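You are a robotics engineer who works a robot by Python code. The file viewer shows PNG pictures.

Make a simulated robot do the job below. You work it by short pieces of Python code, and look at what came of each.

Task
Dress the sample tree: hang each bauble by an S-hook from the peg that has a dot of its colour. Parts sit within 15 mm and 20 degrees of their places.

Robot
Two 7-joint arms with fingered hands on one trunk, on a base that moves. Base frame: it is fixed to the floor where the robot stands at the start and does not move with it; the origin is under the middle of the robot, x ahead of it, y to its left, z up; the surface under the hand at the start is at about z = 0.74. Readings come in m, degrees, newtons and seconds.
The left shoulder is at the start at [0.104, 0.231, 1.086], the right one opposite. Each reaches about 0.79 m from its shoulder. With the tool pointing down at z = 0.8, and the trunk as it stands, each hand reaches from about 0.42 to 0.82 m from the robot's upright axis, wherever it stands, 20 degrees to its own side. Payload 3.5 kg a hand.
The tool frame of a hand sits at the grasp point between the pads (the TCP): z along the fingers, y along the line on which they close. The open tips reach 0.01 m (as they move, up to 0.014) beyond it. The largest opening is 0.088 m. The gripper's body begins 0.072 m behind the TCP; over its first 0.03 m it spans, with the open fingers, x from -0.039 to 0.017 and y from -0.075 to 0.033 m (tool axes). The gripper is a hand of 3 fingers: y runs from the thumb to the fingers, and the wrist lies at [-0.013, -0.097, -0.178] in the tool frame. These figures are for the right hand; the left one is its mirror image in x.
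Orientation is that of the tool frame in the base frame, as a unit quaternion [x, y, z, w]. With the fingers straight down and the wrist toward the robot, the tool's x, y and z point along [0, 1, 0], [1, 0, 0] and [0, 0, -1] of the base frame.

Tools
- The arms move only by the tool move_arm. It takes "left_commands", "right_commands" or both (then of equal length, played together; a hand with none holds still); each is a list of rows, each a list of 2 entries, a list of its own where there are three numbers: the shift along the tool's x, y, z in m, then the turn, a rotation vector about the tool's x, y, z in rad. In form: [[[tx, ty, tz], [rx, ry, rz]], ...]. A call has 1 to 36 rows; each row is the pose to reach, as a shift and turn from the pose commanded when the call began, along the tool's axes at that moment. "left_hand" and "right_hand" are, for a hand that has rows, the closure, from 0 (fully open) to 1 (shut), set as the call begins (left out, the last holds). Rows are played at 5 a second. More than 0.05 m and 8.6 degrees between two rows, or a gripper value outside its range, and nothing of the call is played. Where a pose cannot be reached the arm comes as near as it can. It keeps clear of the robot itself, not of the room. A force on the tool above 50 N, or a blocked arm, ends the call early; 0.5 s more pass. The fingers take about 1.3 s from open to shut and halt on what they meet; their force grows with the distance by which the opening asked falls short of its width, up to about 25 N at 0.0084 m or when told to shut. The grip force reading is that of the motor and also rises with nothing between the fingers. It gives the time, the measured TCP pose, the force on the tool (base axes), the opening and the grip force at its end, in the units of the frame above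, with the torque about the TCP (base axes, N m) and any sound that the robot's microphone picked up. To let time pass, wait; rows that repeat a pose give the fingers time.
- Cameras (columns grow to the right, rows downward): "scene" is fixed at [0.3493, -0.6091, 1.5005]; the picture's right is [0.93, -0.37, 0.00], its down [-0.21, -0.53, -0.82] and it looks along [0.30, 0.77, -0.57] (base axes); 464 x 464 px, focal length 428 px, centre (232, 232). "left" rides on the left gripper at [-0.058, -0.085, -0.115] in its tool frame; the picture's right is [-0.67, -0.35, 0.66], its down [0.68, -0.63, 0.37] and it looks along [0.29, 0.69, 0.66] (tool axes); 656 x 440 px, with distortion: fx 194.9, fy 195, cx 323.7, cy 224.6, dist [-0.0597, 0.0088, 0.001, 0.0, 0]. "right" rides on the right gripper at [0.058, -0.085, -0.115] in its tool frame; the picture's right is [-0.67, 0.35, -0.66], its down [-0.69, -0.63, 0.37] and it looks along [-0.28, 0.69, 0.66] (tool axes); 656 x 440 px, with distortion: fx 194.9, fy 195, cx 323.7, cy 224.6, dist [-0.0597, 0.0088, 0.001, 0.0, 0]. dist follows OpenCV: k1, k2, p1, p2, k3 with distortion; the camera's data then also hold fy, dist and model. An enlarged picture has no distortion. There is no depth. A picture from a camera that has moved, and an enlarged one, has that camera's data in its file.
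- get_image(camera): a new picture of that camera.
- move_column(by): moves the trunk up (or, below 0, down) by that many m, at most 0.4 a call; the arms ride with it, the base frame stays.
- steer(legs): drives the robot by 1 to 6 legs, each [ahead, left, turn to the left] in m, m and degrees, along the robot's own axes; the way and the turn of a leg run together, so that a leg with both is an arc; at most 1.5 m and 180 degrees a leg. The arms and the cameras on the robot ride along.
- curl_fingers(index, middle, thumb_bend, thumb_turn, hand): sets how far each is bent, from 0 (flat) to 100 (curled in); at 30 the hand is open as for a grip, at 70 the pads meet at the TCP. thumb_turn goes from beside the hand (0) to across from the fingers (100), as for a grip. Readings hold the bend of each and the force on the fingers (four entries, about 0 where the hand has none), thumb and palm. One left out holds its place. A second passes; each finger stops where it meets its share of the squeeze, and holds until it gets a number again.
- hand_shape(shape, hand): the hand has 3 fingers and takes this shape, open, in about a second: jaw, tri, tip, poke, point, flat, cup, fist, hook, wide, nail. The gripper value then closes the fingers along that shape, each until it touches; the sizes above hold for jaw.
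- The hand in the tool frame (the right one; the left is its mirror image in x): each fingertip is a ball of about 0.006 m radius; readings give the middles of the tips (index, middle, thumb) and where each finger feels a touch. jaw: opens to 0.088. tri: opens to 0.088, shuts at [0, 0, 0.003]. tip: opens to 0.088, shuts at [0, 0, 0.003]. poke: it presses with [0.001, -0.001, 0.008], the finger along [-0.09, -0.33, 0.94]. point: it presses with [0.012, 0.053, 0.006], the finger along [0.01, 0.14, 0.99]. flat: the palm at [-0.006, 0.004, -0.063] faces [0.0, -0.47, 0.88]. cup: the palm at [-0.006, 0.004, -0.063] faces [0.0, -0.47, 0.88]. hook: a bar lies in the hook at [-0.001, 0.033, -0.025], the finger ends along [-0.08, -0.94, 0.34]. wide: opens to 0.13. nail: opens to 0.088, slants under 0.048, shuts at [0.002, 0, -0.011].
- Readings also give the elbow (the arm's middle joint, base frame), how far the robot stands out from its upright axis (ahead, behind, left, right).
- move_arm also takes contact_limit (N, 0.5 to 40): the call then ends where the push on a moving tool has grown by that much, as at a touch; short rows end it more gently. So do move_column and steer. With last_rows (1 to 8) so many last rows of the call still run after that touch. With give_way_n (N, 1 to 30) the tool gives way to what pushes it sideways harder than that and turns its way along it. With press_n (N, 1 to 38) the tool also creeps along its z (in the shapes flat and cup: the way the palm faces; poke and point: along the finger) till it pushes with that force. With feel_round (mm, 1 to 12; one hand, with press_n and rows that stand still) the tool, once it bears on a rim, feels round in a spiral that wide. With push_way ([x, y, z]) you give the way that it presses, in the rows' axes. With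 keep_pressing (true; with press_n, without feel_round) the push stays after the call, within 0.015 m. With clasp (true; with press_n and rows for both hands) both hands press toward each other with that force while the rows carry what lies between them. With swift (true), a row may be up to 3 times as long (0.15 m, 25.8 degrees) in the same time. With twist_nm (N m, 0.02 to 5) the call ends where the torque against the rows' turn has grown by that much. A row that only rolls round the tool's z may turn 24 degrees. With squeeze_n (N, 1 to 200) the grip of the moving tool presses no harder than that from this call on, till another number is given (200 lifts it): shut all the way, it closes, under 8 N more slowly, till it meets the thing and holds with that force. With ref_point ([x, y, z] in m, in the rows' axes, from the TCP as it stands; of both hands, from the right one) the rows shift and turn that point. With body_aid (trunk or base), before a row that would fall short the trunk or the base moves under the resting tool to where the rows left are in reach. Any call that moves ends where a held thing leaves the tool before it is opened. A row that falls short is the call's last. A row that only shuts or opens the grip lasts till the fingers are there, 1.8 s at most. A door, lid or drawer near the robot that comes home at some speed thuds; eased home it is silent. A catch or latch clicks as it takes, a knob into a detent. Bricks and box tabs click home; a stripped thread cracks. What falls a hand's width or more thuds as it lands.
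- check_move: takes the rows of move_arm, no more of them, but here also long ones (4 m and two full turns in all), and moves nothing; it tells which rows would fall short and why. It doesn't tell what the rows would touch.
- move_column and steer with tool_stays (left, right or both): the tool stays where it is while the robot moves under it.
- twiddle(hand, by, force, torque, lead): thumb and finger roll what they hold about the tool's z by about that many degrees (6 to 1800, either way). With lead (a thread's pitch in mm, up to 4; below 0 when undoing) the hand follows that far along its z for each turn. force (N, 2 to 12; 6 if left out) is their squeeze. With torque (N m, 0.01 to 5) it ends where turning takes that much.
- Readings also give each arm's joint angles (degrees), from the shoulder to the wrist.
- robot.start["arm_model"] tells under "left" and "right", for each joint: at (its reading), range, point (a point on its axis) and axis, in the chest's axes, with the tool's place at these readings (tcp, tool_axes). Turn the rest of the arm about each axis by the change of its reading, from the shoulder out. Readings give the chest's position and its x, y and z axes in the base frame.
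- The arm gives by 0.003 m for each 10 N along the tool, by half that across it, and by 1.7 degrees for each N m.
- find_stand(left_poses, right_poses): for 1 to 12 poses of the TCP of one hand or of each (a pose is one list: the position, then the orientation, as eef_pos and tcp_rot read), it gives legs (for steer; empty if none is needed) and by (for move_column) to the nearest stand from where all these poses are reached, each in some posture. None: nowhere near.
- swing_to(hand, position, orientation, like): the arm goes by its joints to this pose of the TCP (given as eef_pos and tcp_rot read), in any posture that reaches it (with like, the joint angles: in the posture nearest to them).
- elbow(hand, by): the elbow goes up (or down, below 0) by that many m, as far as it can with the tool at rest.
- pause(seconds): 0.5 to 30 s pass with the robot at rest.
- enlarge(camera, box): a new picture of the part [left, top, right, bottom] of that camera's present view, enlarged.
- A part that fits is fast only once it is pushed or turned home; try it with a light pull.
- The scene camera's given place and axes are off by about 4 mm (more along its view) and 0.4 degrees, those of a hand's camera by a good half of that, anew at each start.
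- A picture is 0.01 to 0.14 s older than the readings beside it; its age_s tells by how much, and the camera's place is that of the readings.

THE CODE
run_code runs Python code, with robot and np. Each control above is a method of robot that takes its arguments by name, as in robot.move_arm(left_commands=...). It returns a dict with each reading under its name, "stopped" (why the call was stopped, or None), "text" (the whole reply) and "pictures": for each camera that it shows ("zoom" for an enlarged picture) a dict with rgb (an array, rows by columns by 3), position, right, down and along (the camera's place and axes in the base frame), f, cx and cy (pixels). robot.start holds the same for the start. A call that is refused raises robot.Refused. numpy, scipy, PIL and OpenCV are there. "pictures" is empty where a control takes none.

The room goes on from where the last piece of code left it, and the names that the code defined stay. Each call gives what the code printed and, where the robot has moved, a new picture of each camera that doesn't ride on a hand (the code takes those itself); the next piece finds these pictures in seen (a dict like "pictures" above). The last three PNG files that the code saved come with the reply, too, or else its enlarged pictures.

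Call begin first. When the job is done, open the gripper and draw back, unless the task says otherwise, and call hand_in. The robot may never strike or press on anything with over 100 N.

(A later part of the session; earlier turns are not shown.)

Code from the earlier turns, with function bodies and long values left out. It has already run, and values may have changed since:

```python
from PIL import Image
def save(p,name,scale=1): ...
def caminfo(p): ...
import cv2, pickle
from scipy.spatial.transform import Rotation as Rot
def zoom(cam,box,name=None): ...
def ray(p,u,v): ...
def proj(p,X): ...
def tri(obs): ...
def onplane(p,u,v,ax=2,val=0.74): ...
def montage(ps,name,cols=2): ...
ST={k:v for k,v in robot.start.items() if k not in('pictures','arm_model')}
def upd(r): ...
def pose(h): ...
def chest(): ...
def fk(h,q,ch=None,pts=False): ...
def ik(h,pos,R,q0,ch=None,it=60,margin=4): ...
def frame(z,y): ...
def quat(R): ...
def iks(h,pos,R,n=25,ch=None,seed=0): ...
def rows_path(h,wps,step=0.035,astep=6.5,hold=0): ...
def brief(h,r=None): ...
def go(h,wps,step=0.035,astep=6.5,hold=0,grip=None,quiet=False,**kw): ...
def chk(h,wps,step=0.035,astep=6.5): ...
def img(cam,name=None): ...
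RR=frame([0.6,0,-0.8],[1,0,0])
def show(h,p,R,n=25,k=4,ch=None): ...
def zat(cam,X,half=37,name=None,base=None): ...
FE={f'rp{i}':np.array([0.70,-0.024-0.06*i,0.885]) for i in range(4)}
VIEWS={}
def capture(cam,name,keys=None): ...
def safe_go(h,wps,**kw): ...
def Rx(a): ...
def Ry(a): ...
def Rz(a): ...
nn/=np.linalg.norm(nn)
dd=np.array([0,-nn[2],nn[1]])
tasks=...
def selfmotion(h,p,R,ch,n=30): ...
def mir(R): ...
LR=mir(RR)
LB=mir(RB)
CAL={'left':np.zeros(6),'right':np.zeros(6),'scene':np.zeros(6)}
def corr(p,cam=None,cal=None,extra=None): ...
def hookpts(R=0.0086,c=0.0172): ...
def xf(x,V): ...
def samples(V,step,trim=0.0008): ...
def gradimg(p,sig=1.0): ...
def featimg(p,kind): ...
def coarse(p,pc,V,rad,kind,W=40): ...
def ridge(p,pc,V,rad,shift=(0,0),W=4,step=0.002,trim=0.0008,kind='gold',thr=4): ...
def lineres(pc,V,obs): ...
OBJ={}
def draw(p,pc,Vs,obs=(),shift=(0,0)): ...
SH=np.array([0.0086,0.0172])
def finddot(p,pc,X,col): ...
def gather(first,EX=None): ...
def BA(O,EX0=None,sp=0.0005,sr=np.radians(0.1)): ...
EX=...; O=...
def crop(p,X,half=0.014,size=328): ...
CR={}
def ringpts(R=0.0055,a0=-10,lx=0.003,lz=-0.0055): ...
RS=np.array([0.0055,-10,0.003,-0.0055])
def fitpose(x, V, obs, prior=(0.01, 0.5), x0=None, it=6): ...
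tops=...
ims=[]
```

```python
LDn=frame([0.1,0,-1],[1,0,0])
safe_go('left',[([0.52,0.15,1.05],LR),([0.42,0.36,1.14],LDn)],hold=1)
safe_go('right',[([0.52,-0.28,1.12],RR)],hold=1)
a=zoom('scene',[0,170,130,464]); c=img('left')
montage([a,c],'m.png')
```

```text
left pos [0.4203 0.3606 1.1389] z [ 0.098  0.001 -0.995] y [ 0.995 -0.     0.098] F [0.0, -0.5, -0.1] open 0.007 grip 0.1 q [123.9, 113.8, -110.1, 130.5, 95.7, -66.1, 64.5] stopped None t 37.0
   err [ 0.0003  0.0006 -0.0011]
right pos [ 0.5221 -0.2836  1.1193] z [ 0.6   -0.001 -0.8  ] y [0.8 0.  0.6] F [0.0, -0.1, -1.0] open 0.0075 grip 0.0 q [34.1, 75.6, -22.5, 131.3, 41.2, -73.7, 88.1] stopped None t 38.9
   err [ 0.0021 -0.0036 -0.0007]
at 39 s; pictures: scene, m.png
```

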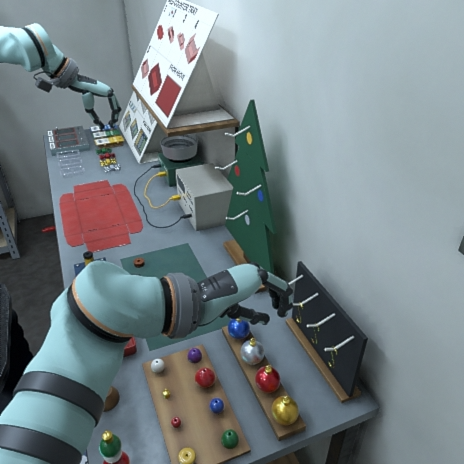

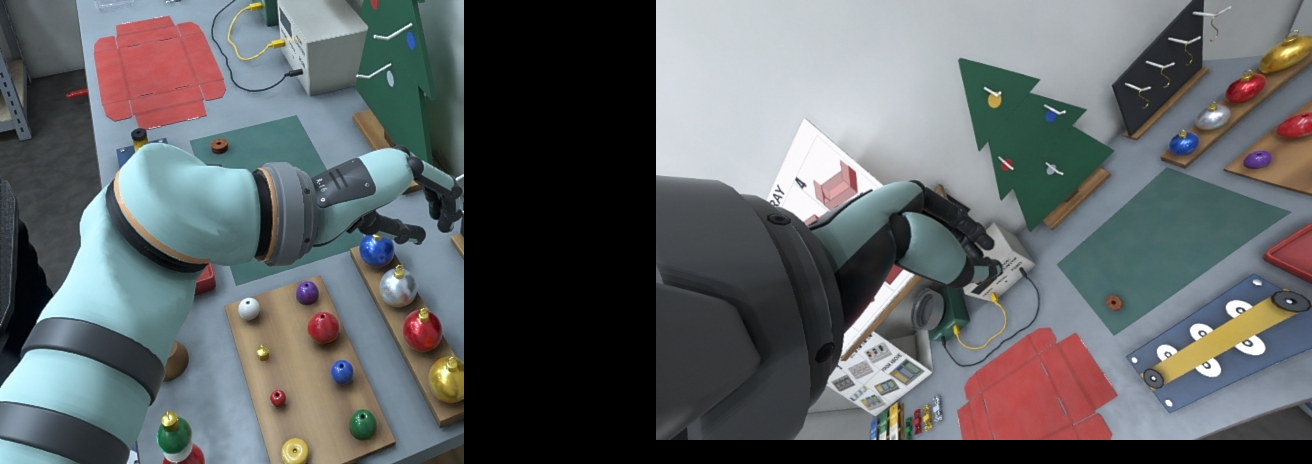

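```python
r=upd(robot.steer(legs=[[0,0.22,0]])); print(r['stopped'],ST['robot x, y, heading']); brief('right'); brief('left')
r=upd(robot.move_column(by=-0.08)); print(r['text'])
for nm,p,R in tasks:
    print('  ',nm,selfmotion('right',p,R,None,20)[:4])
```

```text
None [-0.0008, 0.2186, 0.3]
right pos [ 0.5221 -0.0592  1.1216] z [ 0.6  0.  -0.8] y [0.8   0.004 0.6  ] F [0.5, -0.8, 0.0] open 0.0075 grip 0.0 q [34.2, 75.7, -22.4, 131.4, 41.4, -73.8, 88.2] stopped None t 41.1
left pos [0.4193 0.5859 1.1386] z [ 0.096  0.003 -0.995] y [0.995 0.004 0.096] F [0.5, 0.2, -0.2] open 0.007 grip 0.0 q [123.8, 113.7, -110.2, 130.6, 95.4, -65.9, 64.6] stopped None t 41.1
clock: 42.6
left_eef_pos: [0.4177, 0.5828, 1.0596]
left_tcp_rot: [0.705, 0.708, 0.035, 0.031]
left_contact_force: [-0.6, 0.0, 0.4]
left_moment: [0.0, -0.01, 0.01]
left_opening: 0.007
left_gripper_force: 0.2
left_shape: jaw
left_bend: [65.0, 66.0, 66.0, 100.0]
left_finger forces: [0.1, 0.0, 0.0, 0.0, 0.1, 0.1]
left_fingertips: [[-0.0046, 0.01, 0.0044], [0.0098, 0.01, 0.0036], [0.0003, -0.0114, 0.003]]
left_joint angles: [69.9, 123.5, -51.2, 134.5, 102.5, -57.1, 61.4]
left_elbow: [0.0477, 0.7284, 1.2548]
right_eef_pos: [0.5214, -0.0605, 1.0415]
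right_tcp_rot: [0.669, 0.673, 0.223, 0.222]
right_contact_force: [0.3, 0.5, -0.1]
right_moment: [0.01, -0.02, 0.0]
right_opening: 0.0075
right_gripper_force: 0.0
right_shape: jaw
right_bend: [65.0, 66.0, 66.0, 100.0]
right_finger forces: [0.1, 0.0, 0.0, 0.0, 0.1, 0.1]
right_fingertips: [[0.0053, 0.0098, 0.0037], [-0.0087, 0.0097, 0.0033], [-0.0007, -0.011, 0.0032]]
right_joint angles: [28.3, 65.3, -4.4, 136.8, 47.7, -83.7, 78.2]
right_elbow: [0.1747, -0.2777, 1.0055]
trunk travel left (down, up): [-0.2, 0.255]
robot x, y, heading: [-0.0007, 0.2184, 0.3]
stands out: [0.544, 0.261, 0.585, 0.577]
chest position: [0.024, 0.2208, 1.1207]
chest axes: [[0.9848, 0.003, -0.1737], [-0.0031, 1.0, -0.0002], [0.1737, 0.0007, 0.9848]]
   h0 [(64, [57, 58, -63, 80, -38, -1, -1], 1.02), (64, [64, 60, -75, 80, -79, -7, 49], 1.05), (29, [36, 23, 1, 79, 76, -50, -143], 0.88), (6, [43, -1, 34, 80, -158, 75, -17], 0.87)]
   h3 [(53, [66, 67, -87, 55, 20, 39, -66], 1.07), (52, [49, 61, -46, 54, -30, 38, -38], 1.01), (52, [41, 49, -12, 54, -76, 50, -23], 0.96), (42, [74, 67, -103, 55, -122, -43, 128], 1.09)]
   t0 [(39, [37, 34, -23, 105, 54, -91, -105], 0.9), (37, [74, 62, -81, 107, 55, -58, -73], 1.09), (7, [102, 58, -119, 107, -157, 41, 108], 1.18), (4, [38, -19, 25, 105, 25, -104, -154], 0.87)]
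   t3 [(38, [34, 73, -32, 93, -126, 50, 21], 1.04), (32, [25, 49, 0, 92, 75, -77, -140], 0.93), (6, [25, 41, 8, 92, -158, 86, -13], 0.91), (5, [40, 9, 43, 93, 159, 113, -57], 0.87)]
   sil [(19, [43, -4, -9, 82, 29, -49, -115], 0.87), (17, [110, 25, -130, 83, -5, -47, 50], 1.17)]
   red [(13, [57, -10, -11, 80, 21, -60, -98], 0.93), (6, [131, 12, -141, 80, 7, -38, 60], 1.26)]
   gold [(36, [69, 13, -20, 89, 44, -75, -78], 0.99), (5, [143, 28, -142, 90, -4, -27, 61], 1.34), (4, [88, 38, -57, 90, -160, 55, 101], 1.11), (4, [68, -17, 13, 89, 160, 85, 23], 0.97)]
at 43 s; pictures: scene
```

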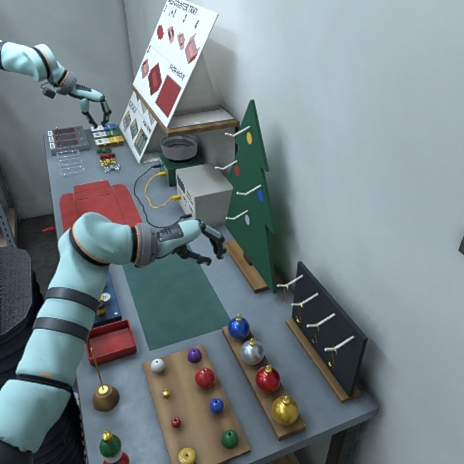

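```python
RG=Rz(1.3)@frame([1,0,0],nn)
safe_go('right',[([0.60,-0.03,1.0],RG)],hold=2); print(ST['right_elbow'])
chk('right',[([0.64,-0.025,0.90],RG),([0.69,-0.025,0.878],RG)])
```

```text
right pos [ 0.6006 -0.0295  1.0001] z [1.    0.022 0.004] y [-0.016  0.858 -0.513] F [0.1, 0.0, -0.8] open 0.0075 grip 0.1 q [65.4, 86.8, -67.0, 116.7, 11.8, -13.9, -29.6] stopped None t 47.1
   err [0.0006 0.0005 0.0001]
[0.2116, -0.286, 1.1413]
every row is in reach
right fingertips at the last pose, as now bent (base frame): [[0.694, -0.019, 0.868], [0.694, -0.012, 0.88], [0.693, -0.034, 0.883]]
at 47 s; pictures: scene
```

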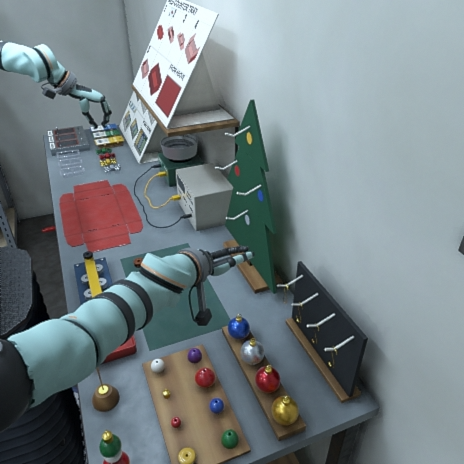

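```python
safe_go('left',[([0.50,0.40,1.06],LR),([0.54,0.20,0.96],LB)],hold=2); print(ST['left_elbow'])
def settle(h,p,R,tol=0.0006,n=3,**kw):
    for k in range(n):
        pc,Rc=pose(h); e=np.linalg.norm(pc-p); ea=np.degrees(np.linalg.norm(Rot.from_matrix(R@Rc.T).as_rotvec()))
        if e<tol and ea<0.6: break
        go(h,[(p,R)],hold=2,quiet=True,**kw)
    brief(h); print('   err',((pose(h)[0]-p)*1e3).round(1))
safe_go('right',[([0.63,-0.025,0.92],RG),([0.64,-0.025,0.89],RG)],hold=2,grip=0.7); print(ST['right_elbow'],ST['right_fingertips'])
cl=img('left');cr=img('right')
a=zat('left',[0.60,-0.07,0.87],60,None,cl); b=zat('right',[0.68,-0.023,0.87],50,None,cr)
montage([cl,cr,a,b],'m.png')
```

```text
left pos [0.5392 0.2011 0.9586] z [ 0.454 -0.447 -0.77 ] y [ 0.544 -0.546  0.638] F [0.8, -1.0, -0.1] open 0.007 grip 0.1 q [52.5, 38.1, -43.5, 115.2, 34.3, -47.6, 49.6] stopped None t 50.8
   err [-0.0008  0.0011 -0.0014]
[0.2941, 0.5914, 0.955]
right pos [ 0.6394 -0.0237  0.89  ] z [1.    0.021 0.003] y [-0.017  0.86  -0.51 ] F [-0.7, 0.5, -0.4] open 0.0247 grip 0.1 q [50.3, 68.4, -58.4, 98.8, -3.4, -7.9, -32.9] stopped None t 52.9
   err [-0.0006  0.0013  0.    ]
[0.2329, -0.2593, 1.0402] [[0.0055, 0.0189, 0.0036], [-0.0088, 0.0194, 0.0029], [0.0005, -0.0197, 0.003]]
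at 53 s; pictures: scene, m.png
```

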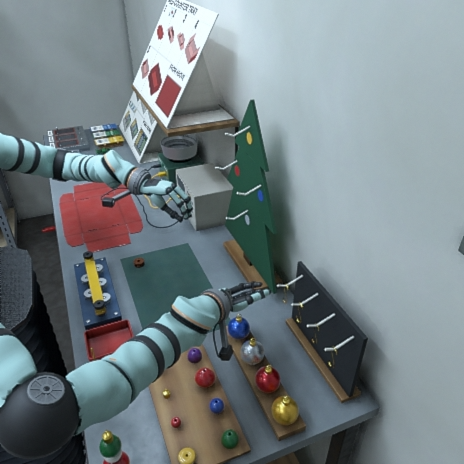

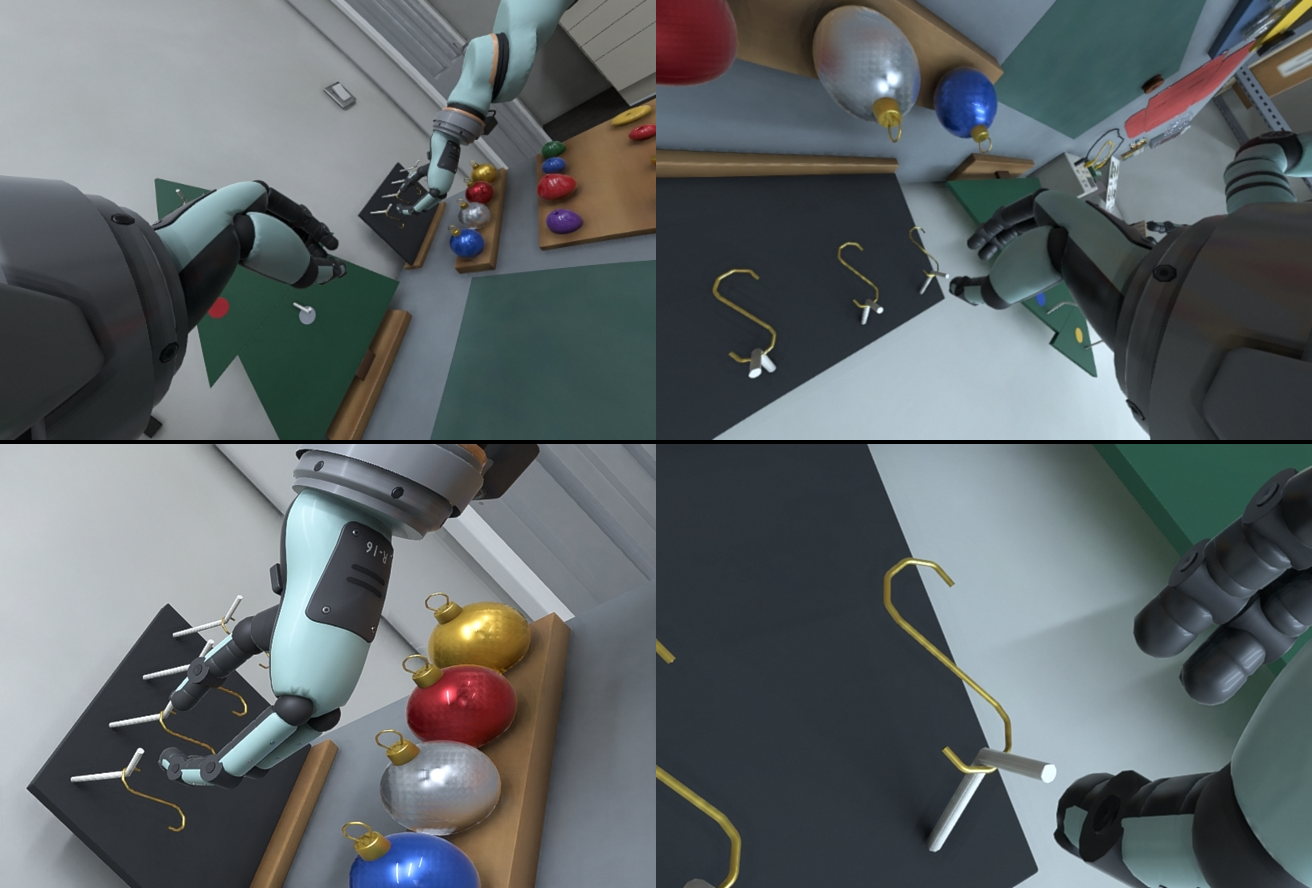

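```python
HV=hookpts(*SH)
def tipsW(h):
    p,R=pose(h); return np.array(ST[h+'_fingertips'])@R.T+p
def drawballs(im,pc,Cs,rs):
    for C,r_ in zip(Cs,rs):
        d=C-pc['position'];d/=np.linalg.norm(d);a=np.cross(d,[0.3,0.2,1]);a/=np.linalg.norm(a);b=np.cross(d,a)
        t=np.linspace(0,2*np.pi,40)[:,None]
        cv2.polylines(im,[np.round(proj(pc,C+r_*(a*np.cos(t)+b*np.sin(t)))*8).astype(np.int32)],False,(0,255,0),1,cv2.LINE_AA,3)
    return im
def shots(X,cams,size=0.036):
    out={}
    for c in cams:
        b=img(c); dist=np.linalg.norm(np.array(X)-b['position'])
        bc=corr(b,c); 
        z=zat(c,X,max(37 if c!='scene' else 25,b['f']*size/dist),None,bc)
        if z is not None: out[c]=z
    return out
def fit_in(ps,x,V,rad=0.0008,cw=30,Ws=(5,3),step=0.0015,trim=0.0008,prior=(0.01,0.5),minn=6):
    x=np.array(x,float);x0=x.copy()
    for k,W in enumerate(Ws):
        obs=[]
        for p in ps:
            pc=corr(p); sh=np.zeros(2)
            if k==0 and cw:
                sh,s=coarse(p,pc,xf(x,V),rad,'gold',cw)
                if sh is None: continue
            o=ridge(p,pc,xf(x,V),rad,sh,W=W,step=step,trim=trim)
            if len(o)>=minn: obs.append((pc,o))
        if not obs: return x,None,None,[]
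        x,m,sd=fitpose(x,V,obs,prior,x0)
    return x,m,sd,obs
def pr(nm,x,m=None,sd=None,obs=None): print(nm,(x[:3]*1e3).round(1),np.degrees(x[3:]).round(1),'' if m is None else f'res {m:.2f} sd {(sd[:3]*1e3).round(2)} {np.degrees(sd[3:]).round(1)} n {[len(o) for _,o in obs]}')
S=shots(OBJ['hk0'][:3]+[-0.015,0,0.008],['right','left','scene'],0.05)
pr('old',OBJ['hk0'])
for c in S: pr(c,*fit_in([S[c]],OBJ['hk0'],HV))
res=fit_in(list(S.values()),OBJ['hk0'],HV);pr('all',*res)
montage([drawballs(draw(p,corr(p),[xf(OBJ['hk0'],HV),OBJ['rp0']]),corr(p),tipsW('right'),[.006,.006,.0073]) for p in S.values()],'m.png')
```

```text
old [694.8 -22.8 862.7] [-0.  -0.   1.4] 
right [695.2 -22.6 863.2] [-0.4  0.4  1.3] res 0.05 sd [1.37 0.83 0.3 ] [1.8 2.7 1.9] n [42]
left [694.7 -22.  862.6] [-0.1 -0.   1.7] res 0.02 sd [4.68 4.48 1.99] [2.  1.8 2.3] n [44]
scene [695.  -22.5 862.4] [ 0.  -0.2  1.3] res 0.23 sd [3.62 6.06 6.56] [1.  0.5 0.8] n [44]
all [695.  -22.6 862.8] [ 0.  -0.2  1.1] res 0.88 sd [0.08 0.09 0.12] [0.3 0.2 0.7] n [44, 44, 44]
at 53 s; pictures: m.png
```

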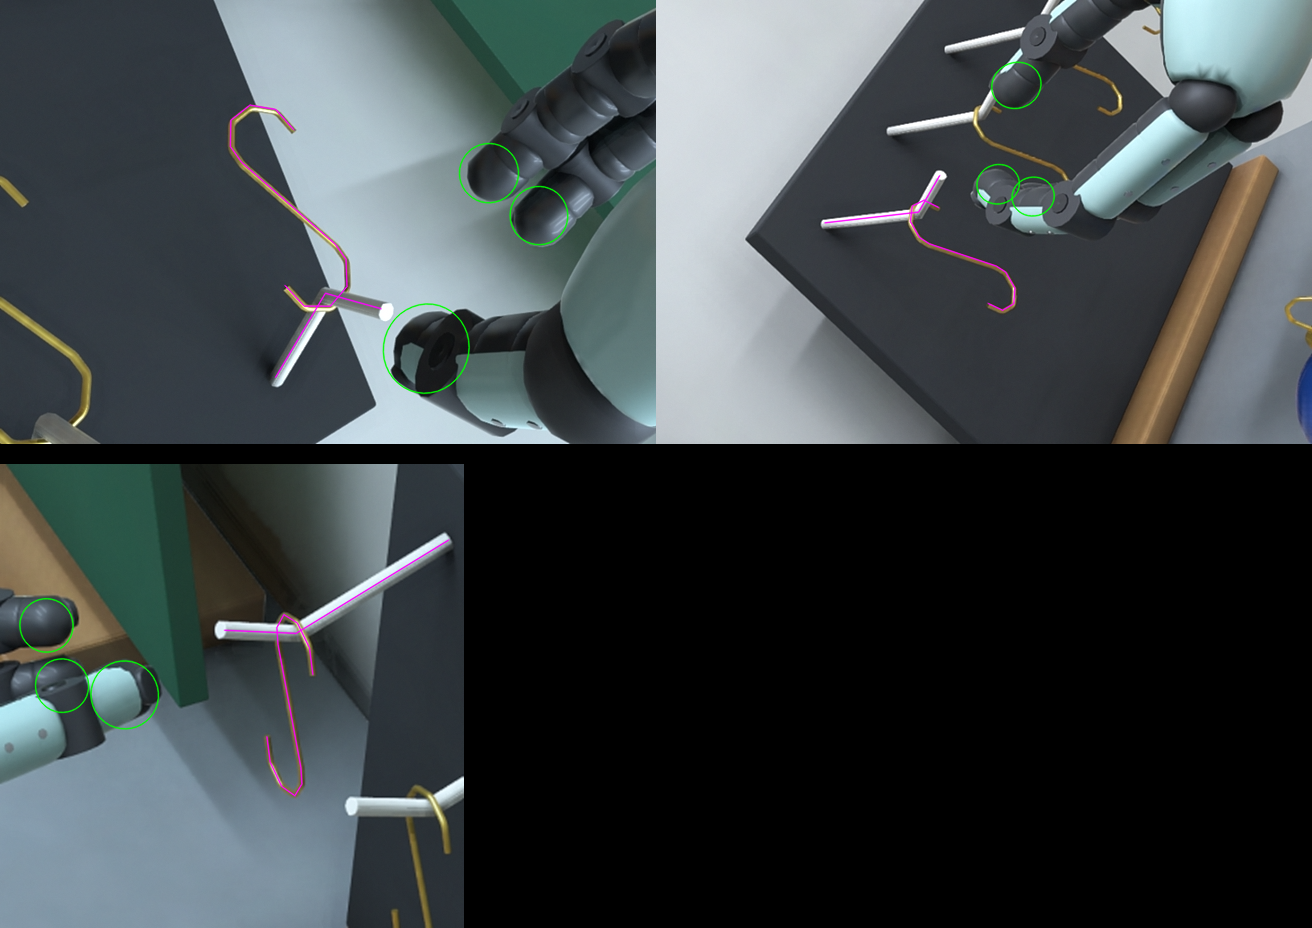

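```python
def grasp_pose(hk,c=0.0124,n_=-0.0087,dz=-0.0030):
    Rh=Rot.from_rotvec(hk[3:6]).as_matrix()
    return hk[:3]+Rh@(c*dd+n_*nn+[dz,0,0]),Rh@frame([1,0,0],nn)
hk=OBJ['hk0'].copy(); hk[:3]=[0.6950,-0.0226,0.8629]
pg,Rg=grasp_pose(hk); print(pg)
go('right',[(pg-[0.03,0,0],Rg)],step=0.01,hold=2,grip=0.66)
settle('right',pg-[0.03,0,0],Rg)
go('right',[(pg,Rg)],step=0.004,hold=2)
settle('right',pg,Rg)
def look(X,hk=None,cams=('right','left','scene'),size=0.036,extra=(),balls=True,name='m.png'):
    S=shots(X,cams,size); ims=[]
    for p in S.values():
        pc=corr(p); im=draw(p,pc,([] if hk is None else [xf(hk,HV)])+list(extra))
        ims.append(drawballs(im,pc,tipsW('right'),[.006,.006,.0067]) if balls else im)
    montage(ims,name); return S
S=look(hk[:3],None,balls=False)
res=fit_in(list(S.values()),hk,HV);pr('all',*res)
def tips_in_hook(x):
    T_=Rot.from_rotvec(x[3:6]).inv().apply(tipsW('right')-x[:3])
    return (np.c_[T_[:,0],T_@dd,T_@nn]*1e3).round(1)
print(tips_in_hook(res[0]))
```

```text
[ 0.692  -0.0238  0.878 ]
right pos [ 0.6634 -0.0251  0.8779] z [ 1.     0.03  -0.002] y [-0.027  0.859 -0.511] F [-0.3, 0.1, -0.3] open 0.0278 grip 0.0 q [53.2, 65.0, -60.8, 91.3, -4.6, -3.3, -34.3] stopped None t 54.1
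   err [ 0.0014 -0.0013 -0.0001]
right pos [ 0.6617 -0.0242  0.877 ] z [ 1.     0.02  -0.007] y [-0.021  0.859 -0.511] F [0.0, -0.7, 1.4] open 0.0278 grip 0.1 q [53.2, 65.1, -60.8, 92.0, -4.2, -4.5, -33.7] stopped None t 56.1
   err [-0.3 -0.4 -1. ]
right pos [ 0.6926 -0.022   0.8793] z [1.    0.031 0.002] y [-0.026  0.857 -0.514] F [-0.5, -0.1, 0.8] open 0.0278 grip 0.0 q [58.1, 61.5, -63.9, 83.3, -5.1, 0.6, -34.6] stopped None t 58.2
   err [0.0006 0.0018 0.0013]
right pos [ 0.6935 -0.0234  0.8772] z [ 1.     0.023 -0.001] y [-0.02   0.859 -0.512] F [-0.3, 0.0, 0.1] open 0.0278 grip 0.1 q [58.0, 61.3, -63.8, 83.1, -5.0, 0.2, -34.4] stopped None t 60.3
   err [ 1.5  0.4 -0.8]
all [696.2 -23.1 862.8] [-0.1 -0.   1.5] res 0.24 sd [0.11 0.1  0.1 ] [0.5 0.5 0.7] n [44, 26, 9]
[[  1.6   7.2  12.1]
 [  1.2  21.8  13.8]
 [  0.9  12.6 -29.8]]
at 60 s; pictures: scene, m.png
```

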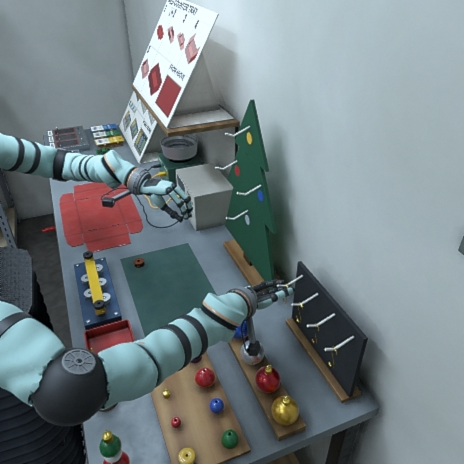

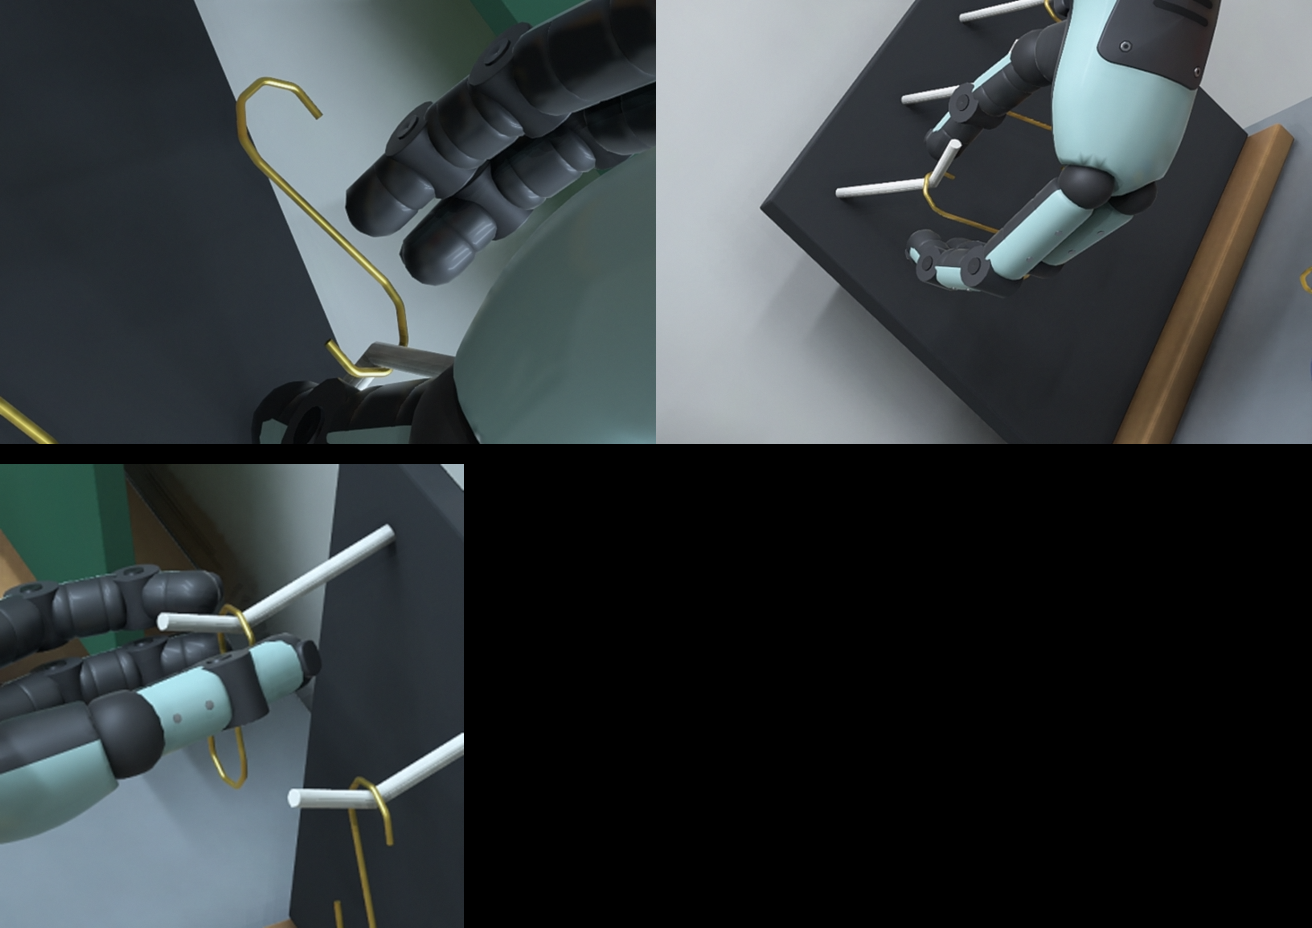

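```python
def rel(h,dp=(0,0,0),dR=None,**kw):
    p,R=pose(h); return go(h,[(p+np.array(dp,float),R if dR is None else dR@R)],**kw)
def hook_rel(x0,cw=30,size=0.036,prior=(0.01,0.5)):
    S=shots(x0[:3],['right'],size); res=fit_in([S['right']],x0,HV,cw=cw,prior=prior); return res,S['right']
res,_=hook_rel(hk); pr('r',*res); th=tips_in_hook(res[0]); print(th)
ex=th[:,0].mean()*1e-3; ed=(th[2,1]-12.4)*1e-3; en=((th[0,2]+th[2,2])/2+8.9)*1e-3
rel('right',-(np.array([ex,0,0])+ed*dd+en*nn),hold=2)
res,_=hook_rel(hk); pr('r',*res); print(tips_in_hook(res[0]))
r=rel('right',hold=8,grip=1.0,squeeze_n=4); print(r['text'])
S=look(hk[:3],None,balls=False)
res=fit_in([S['right']],hk,HV);pr('r',*res); print(tips_in_hook(res[0]))
```

```text
r [695.9 -23.4 862.9] [-0.  -0.2  1.1] res 0.05 sd [0.54 0.48 0.15] [1.4 1.4 1. ] n [44]
[[  1.9   7.2  12.5]
 [  1.4  21.8  14.1]
 [  1.5  12.7 -29.4]]
right pos [ 0.6913 -0.0235  0.8783] z [ 1.     0.023 -0.001] y [-0.02   0.859 -0.512] F [0.8, -0.6, 0.7] open 0.0278 grip 0.0 q [57.8, 61.5, -63.6, 83.6, -4.9, -0.2, -34.4] stopped None t 61.0
   err [-0.0006  0.0004  0.0011]
r [696.3 -22.6 862.1] [-0.1 -0.2  1.3] res 0.08 sd [0.58 0.5  0.17] [1.5 1.5 1.2] n [42]
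[[ -0.8   8.4  10.8]
 [ -1.2  23.   12.4]
 [ -1.3  13.9 -31.1]]
right pos [ 0.6917 -0.024   0.8773] z [ 1.     0.022 -0.002] y [-0.019  0.859 -0.512] F [-0.9, -1.5, -0.4] open 0.0 grip 3.4 q [57.6, 61.5, -63.4, 83.7, -4.9, -0.3, -34.4] stopped None t 63.4
   err [ 0.0004 -0.0005 -0.001 ]
clock: 63.4
left_eef_pos: [0.539, 0.202, 0.9605]
left_tcp_rot: [0.87, 0.36, 0.131, 0.311]
left_contact_force: [0.1, 0.0, 0.4]
left_mean force: [-0.02, -0.05, 0.17]
left_moment: [0.01, -0.02, 0.01]
left_opening: 0.007
left_gripper_force: 0.2
left_shape: jaw
left_bend: [65.0, 66.0, 66.0, 100.0]
left_finger forces: [0.0, 0.1, 0.1, 0.0, 0.0, 0.1]
left_fingertips: [[-0.0046, 0.01, 0.0044], [0.0098, 0.01, 0.0036], [0.0003, -0.0114, 0.003]]
left_joint angles: [52.5, 38.2, -43.5, 115.1, 34.4, -47.5, 49.5]
left_elbow: [0.2953, 0.5912, 0.9549]
right_eef_pos: [0.6917, -0.024, 0.8773]
right_tcp_rot: [-0.195, 0.68, -0.18, 0.683]
right_contact_force: [-0.9, -1.5, -0.4]
right_mean force: [-0.59, -0.08, -0.06]
right_moment: [0.0, -0.04, -0.03]
right_opening: 0.0
right_gripper_force: 3.4
right_shape: jaw
right_bend: [71.0, 71.0, 70.0, 100.0]
right_finger forces: [3.5, 0.7, 0.1, 0.0, 0.0, 0.0]
right_fingertips: [[0.0042, -0.0013, 0.0021], [-0.0088, 0.0033, 0.0034], [-0.0001, -0.0088, 0.0032]]
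right_touch: [[0.0032, -0.0041, -0.0008], [-0.0103, -0.0016, 0.0018], -]
right_joint angles: [57.6, 61.5, -63.4, 83.7, -4.9, -0.3, -34.4]
right_elbow: [0.2704, -0.2333, 1.0321]
right joints allow a turn about the tool's z of: [220.0, -270.0]
trunk travel left (down, up): [-0.2, 0.255]
robot x, y, heading: [-0.0008, 0.2184, 0.3]
stands out: [0.703, 0.261, 0.441, 0.521]
chest position: [0.0255, 0.219, 1.1214]
chest axes: [[0.9846, 0.0032, -0.1745], [-0.0031, 1.0, 0.0007], [0.1745, -0.0002, 0.9847]]
r [695.  -22.6 862.9] [-0.  -0.   1.4] 
[[ -1.2   7.5  -9.8]
 [  0.1  20.5  -5.2]
 [ -0.1  11.8 -17.3]]
at 63 s; pictures: scene, m.png
```

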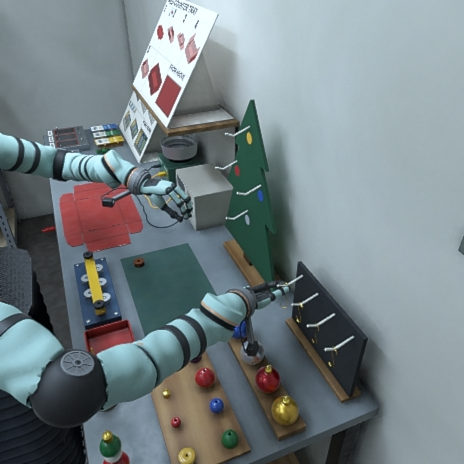

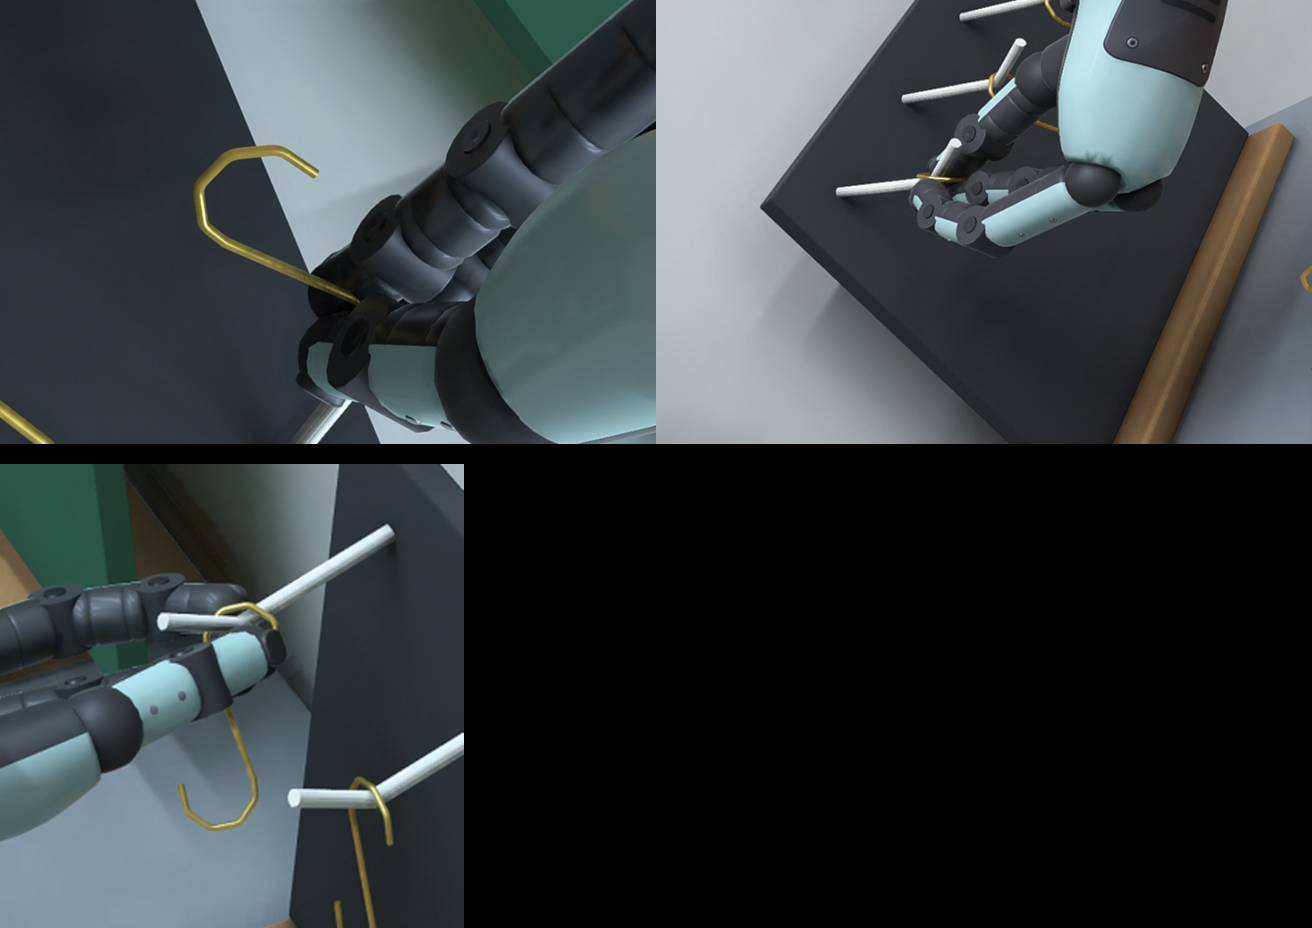

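```python
for g_ in (0.93,0.85,0.75,0.66):
    r=rel('right',hold=2,grip=g_,quiet=True); print(ST['right_opening'],ST['right_finger forces'])
upd(robot.pause(seconds=2))
S=look(hk[:3],None,balls=False)
res=fit_in([S['right']],hk,HV);pr('r',*res); print(tips_in_hook(res[0]))
def camtool(p):
    t,R=p['tcp']; return (R.T@(np.array(p['position'])-t)*1e3).round(2),(R.T@np.array(p['along'])).round(4)
for vn in ('rA','rB','rC','rD','rE'): print(camtool(VIEWS[vn]['base']),camtool(list(VIEWS[vn]['z'].values())[0]))
print(camtool(S['right']),camtool(_))
```

```text
0.0023 [0.0, 0.0, 0.0, 0.1, 0.0, 0.0]
0.0139 [0.0, 0.0, 0.0, 0.1, 0.0, 0.0]
0.0218 [0.0, 0.0, 0.0, 0.0, 0.0, 0.0]
0.029 [0.0, 0.0, 0.1, 0.0, 0.1, 0.0]
r [698.4 -23.1 863.2] [-0.2  0.1 34.9] res 0.20 sd [0.58 0.49 0.24] [1.4 3.1 7.1] n [31]
[[  6.1   8.2  14.1]
 [  9.6  21.7  11.6]
 [-12.8  16.8 -23.1]]
(array([  59.18,  -85.61, -116.21]), array([-0.2837,  0.6967,  0.6589])) (array([  59.18,  -85.61, -116.21]), array([-0.2837,  0.6967,  0.6589]))
(array([  58.45,  -85.41, -115.61]), array([-0.2857,  0.6947,  0.6602])) (array([  58.45,  -85.41, -115.61]), array([-0.2857,  0.6947,  0.6602]))
(array([  57.65,  -84.53, -115.  ]), array([-0.2848,  0.6953,  0.6599])) (array([  57.65,  -84.53, -115.  ]), array([-0.2848,  0.6953,  0.6599]))
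(array([  58.76,  -85.9 , -116.51]), array([-0.2835,  0.6941,  0.6616])) (array([  58.76,  -85.9 , -116.51]), array([-0.2835,  0.6941,  0.6616]))
(array([  58.28,  -84.62, -116.48]), array([-0.2865,  0.6934,  0.6612])) (array([  58.28,  -84.62, -116.48]), array([-0.2865,  0.6934,  0.6612]))
(array([  58.89,  -86.48, -115.46]), array([-0.2841,  0.6943,  0.6613])) (array([  58.51,  -84.28, -114.61]), array([-0.2855,  0.6949,  0.6601]))
at 71 s; pictures: scene, m.png
```

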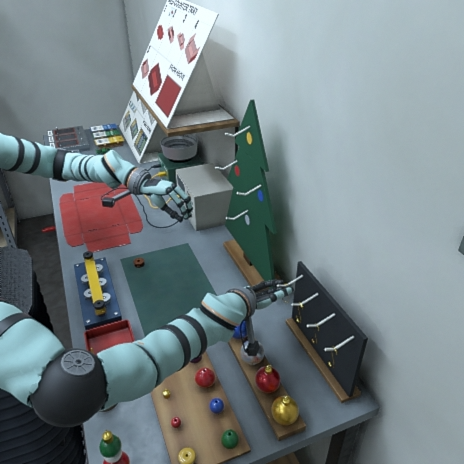

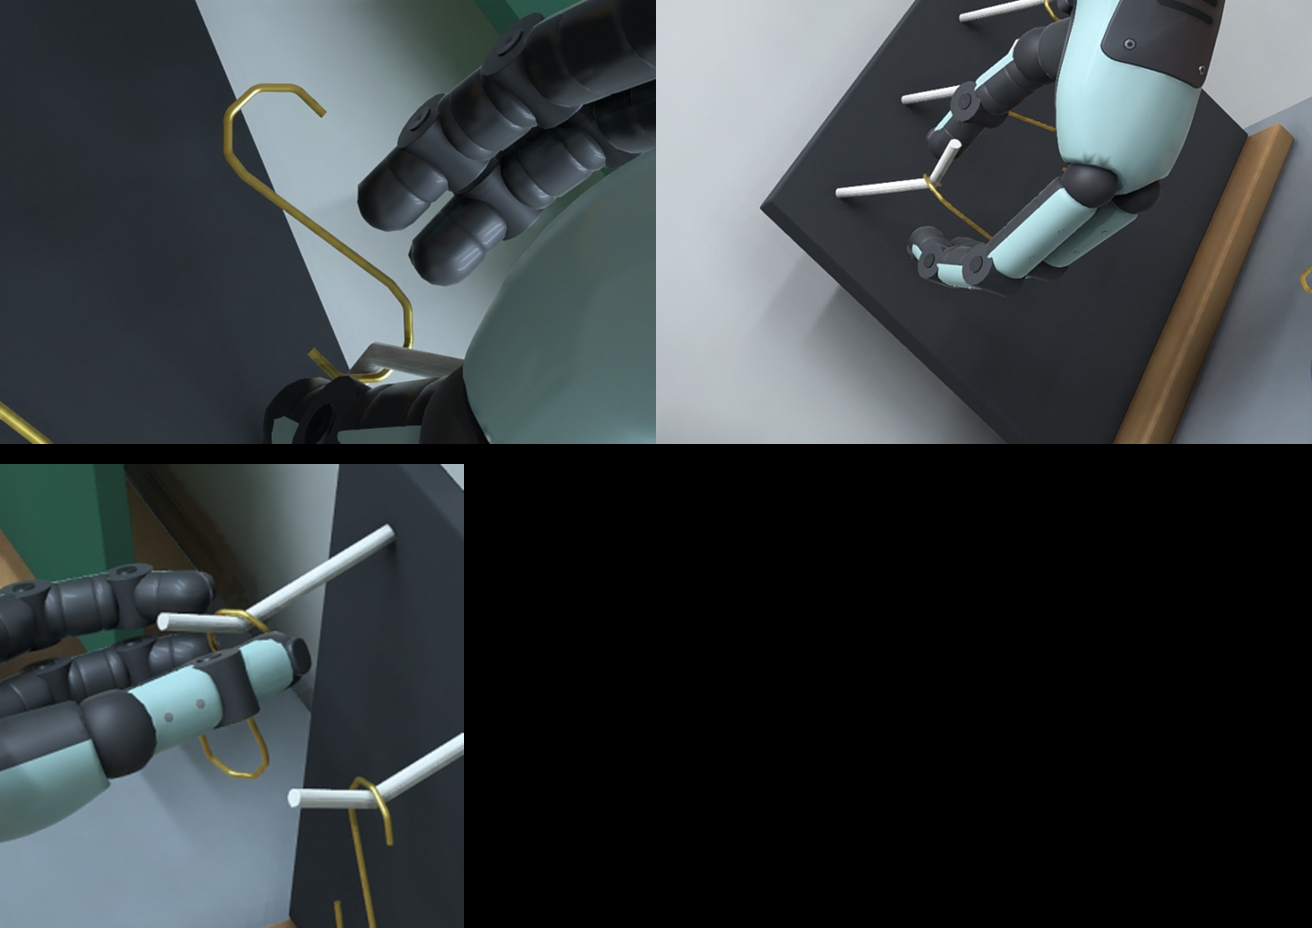

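```python
MS={'right':[],'left':[]}
for vn,V in VIEWS.items():
    if V['cam']!='scene': MS[V['cam']].append(V['base'])
def mountof(ps):
    T_=np.mean([p['tcp'][1].T@(np.array(p['position'])-p['tcp'][0]) for p in ps],0)
    Rm=Rot.from_matrix([p['tcp'][1].T@np.c_[p['right'],p['down'],p['along']] for p in ps]).mean().as_matrix()
    return T_,Rm
MS['right']+=[S['right'],_,cr,robot.get_image(camera='right')['pictures']['right']|{'tcp':pose('right')}]
MS['left']+=[S['left'],cl]
MOUNT={c:mountof(MS[c]) for c in MS}
for c in MS:
    print(c,MOUNT[c][0]*1e3,MOUNT[c][1].T.round(4).tolist())
    print(np.std([p['tcp'][1].T@(np.array(p['position'])-p['tcp'][0]) for p in MS[c]],0)*1e3)
def rigid(p):
    t,R=p['tcp'];T_,Rm=MOUNT[p['cam']];q=p
    q['position']=t+R@T_;q['right'],q['down'],q['along']=(R@Rm).T
    return q
# fingertip silhouettes against the rigid mount
p=rigid(shots(pose('right')[0],['right'],0.025)['right'])
im=drawballs(draw(p,p,[]),corr(p),tipsW('right'),[.006,.006,.0067]);Image.fromarray(im).resize((1312,888)).save('t.png')
for k in range(2):
    upd(robot.pause(seconds=5))
    p=rigid(shots(hk[:3],['right'])['right']); res=fit_in([p],res[0],HV);pr('r',*res)
Image.fromarray(draw(p,corr(p),[xf(res[0],HV)])).save('t2.png')
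```

```text
right [  58.4119  -85.3428 -115.6643] [[-0.67, 0.3486, -0.6554], [-0.6856, -0.6293, 0.366], [-0.2849, 0.6946, 0.6606]]
[0.625  0.7873 0.6081]
left [ -59.0542  -86.2143 -113.6957] [[-0.6697, -0.3494, 0.6553], [0.6858, -0.6294, 0.3654], [0.2848, 0.6941, 0.6612]]
[0.655  1.1853 0.9252]
r [697.1 -22.4 863.2] [-0.3 -0.7 35.1] res 0.08 sd [0.55 0.47 0.22] [1.3 2.7 4.9] n [43]
r [697.  -22.5 863.3] [-0.2 -0.8 35.5] res 0.07 sd [0.55 0.47 0.22] [1.3 2.7 5. ] n [43]
at 81 s; pictures: scene, t.png, t2.png
```

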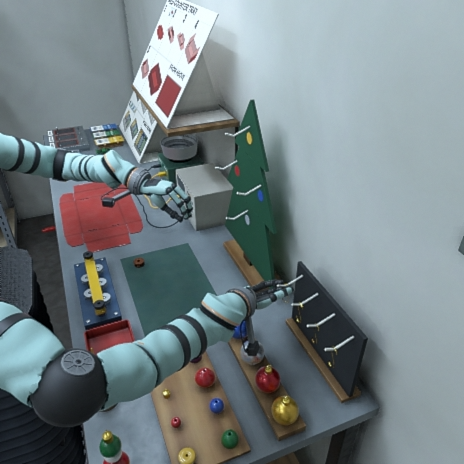

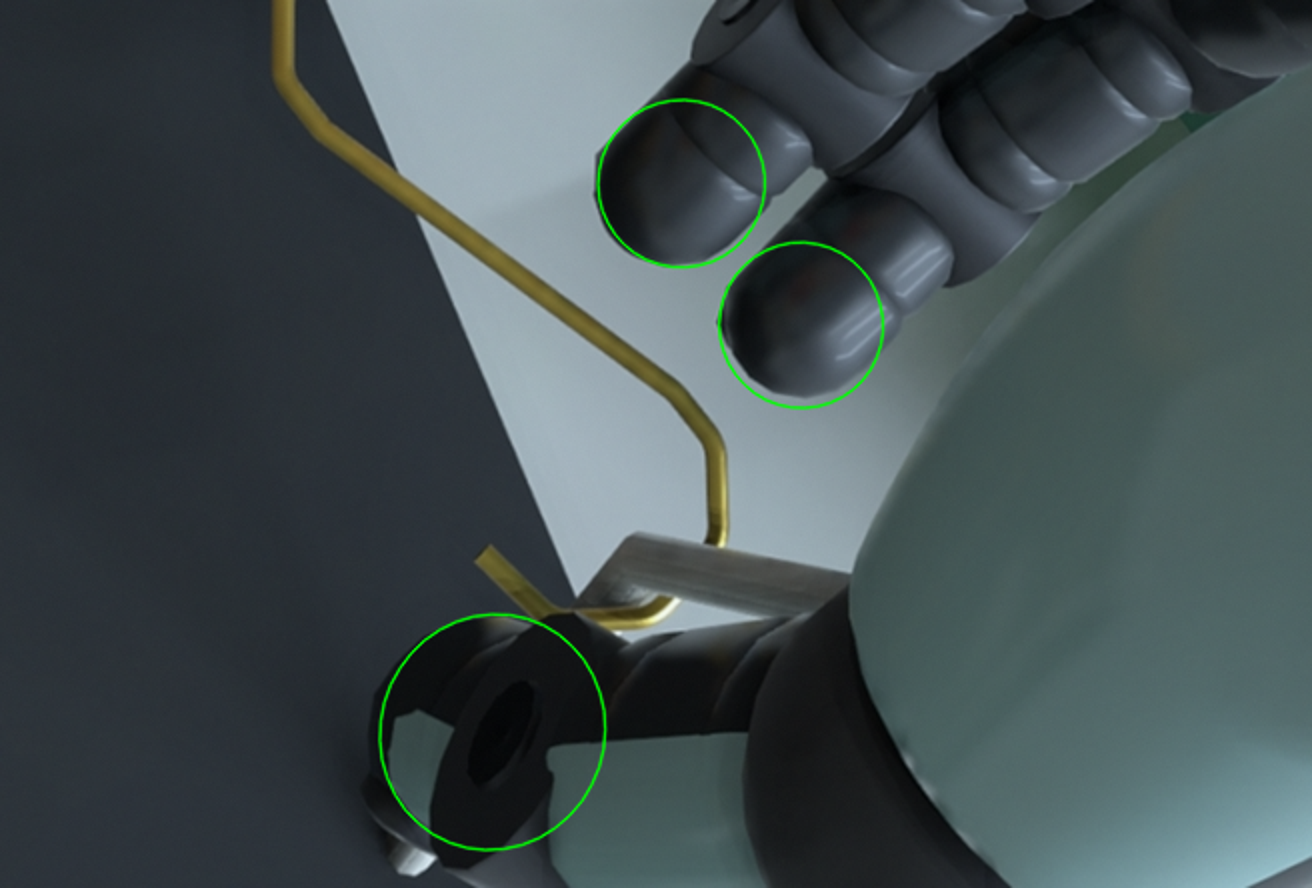

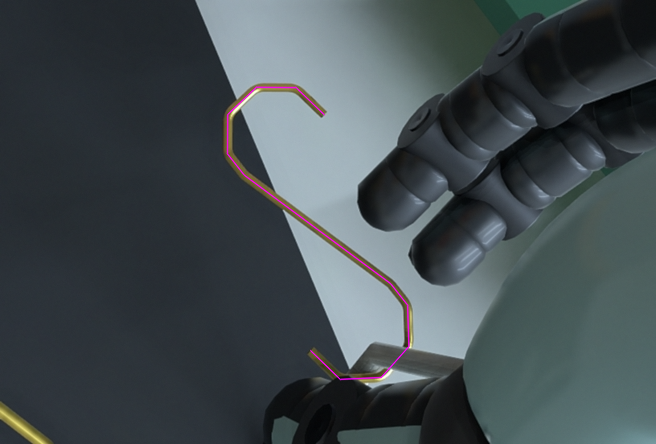

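```python
rel('right',[-0.035,0,0.006],step=0.008,hold=1)
TAB=[]
for b in (52,54,56,58,59,60,60.5,61,62,63,64,66,68,69,70):
    r=upd(robot.curl_fingers(index=b,middle=b,thumb_bend=b,hand='right'))
    TAB.append((b,np.array(ST['right_fingertips'])))
    print(b,ST['right_bend'],ST['right_opening'],(np.array(ST['right_fingertips'])*1e3).round(1).tolist())
print(r['text'][-300:])
```

```text
right pos [ 0.6553 -0.0244  0.885 ] z [ 1.     0.023 -0.001] y [-0.02   0.859 -0.512] F [-0.7, -1.0, -0.5] open 0.029 grip 0.2 q [52.8, 66.3, -60.5, 93.9, -4.2, -5.5, -33.1] stopped None t 82.1
   err [-0.0014 -0.0023  0.0006]
52 [52.0, 53.0, 53.0, 100.0] 0.0368 [[5.0, 25.6, 3.1], [-9.5, 24.8, 3.1], [-0.8, -26.2, 1.9]]
54 [54.0, 54.0, 53.0, 100.0] 0.0337 [[4.2, 23.4, 3.0], [-10.5, 22.5, 2.8], [-0.5, -23.9, 2.1]]
56 [56.0, 56.0, 55.0, 100.0] 0.0296 [[5.1, 21.3, 3.0], [-8.9, 20.6, 2.9], [-0.1, -22.6, 3.5]]
58 [58.0, 57.0, 57.0, 100.0] 0.0262 [[5.0, 19.6, 3.0], [-8.7, 19.9, 3.1], [-0.1, -20.7, 3.1]]
59 [59.0, 59.0, 58.0, 100.0] 0.0222 [[5.4, 17.5, 3.3], [-9.0, 17.4, 3.4], [-0.3, -18.6, 2.6]]
60 [61.0, 60.0, 60.0, 100.0] 0.0197 [[5.0, 15.5, 2.9], [-8.8, 16.0, 2.6], [1.0, -18.1, 3.4]]
60.5 [61.0, 60.0, 60.0, 100.0] 0.0197 [[5.0, 15.5, 2.9], [-8.8, 16.0, 2.6], [1.0, -18.1, 3.4]]
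61 [62.0, 61.0, 61.0, 100.0] 0.0179 [[5.0, 15.5, 2.9], [-7.9, 16.6, 3.4], [0.8, -17.0, 3.1]]
62 [63.0, 62.0, 62.0, 100.0] 0.0156 [[5.3, 15.2, 3.2], [-9.4, 14.7, 3.0], [0.9, -16.2, 2.9]]
63 [64.0, 63.0, 63.0, 100.0] 0.0132 [[4.6, 13.2, 2.7], [-9.0, 13.0, 3.3], [0.0, -14.6, 3.0]]
64 [65.0, 64.0, 64.0, 100.0] 0.0113 [[4.8, 11.9, 3.1], [-9.1, 12.7, 2.2], [1.2, -14.3, 3.0]]
66 [67.0, 66.0, 66.0, 100.0] 0.0071 [[5.7, 10.2, 2.9], [-9.5, 11.2, 2.7], [0.8, -11.4, 3.2]]
68 [69.0, 68.0, 68.0, 100.0] 0.003 [[5.6, 7.1, 3.2], [-9.2, 8.1, 2.3], [0.9, -10.2, 3.6]]
69 [70.0, 69.0, 69.0, 100.0] 0.0 [[5.2, 6.1, 3.0], [-10.0, 7.8, 2.5], [2.0, -8.0, 3.0]]
70 [70.0, 70.0, 71.0, 100.0] 0.0 [[5.2, 6.1, 3.0], [-8.9, 5.7, 3.2], [1.5, -7.6, 3.5]]
1]
right_elbow: [0.2487, -0.252, 1.0401]
trunk travel left (down, up): [-0.2, 0.255]
robot x, y, heading: [-0.0008, 0.2184, 0.3]
stands out: [0.668, 0.261, 0.441, 0.542]
chest position: [0.0257, 0.219, 1.1214]
chest axes: [[0.9846, 0.0032, -0.1746], [-0.0031, 1.0, 0.0007], [0.1746, -0.0001, 0.9846]]
at 96 s; pictures: scene
```

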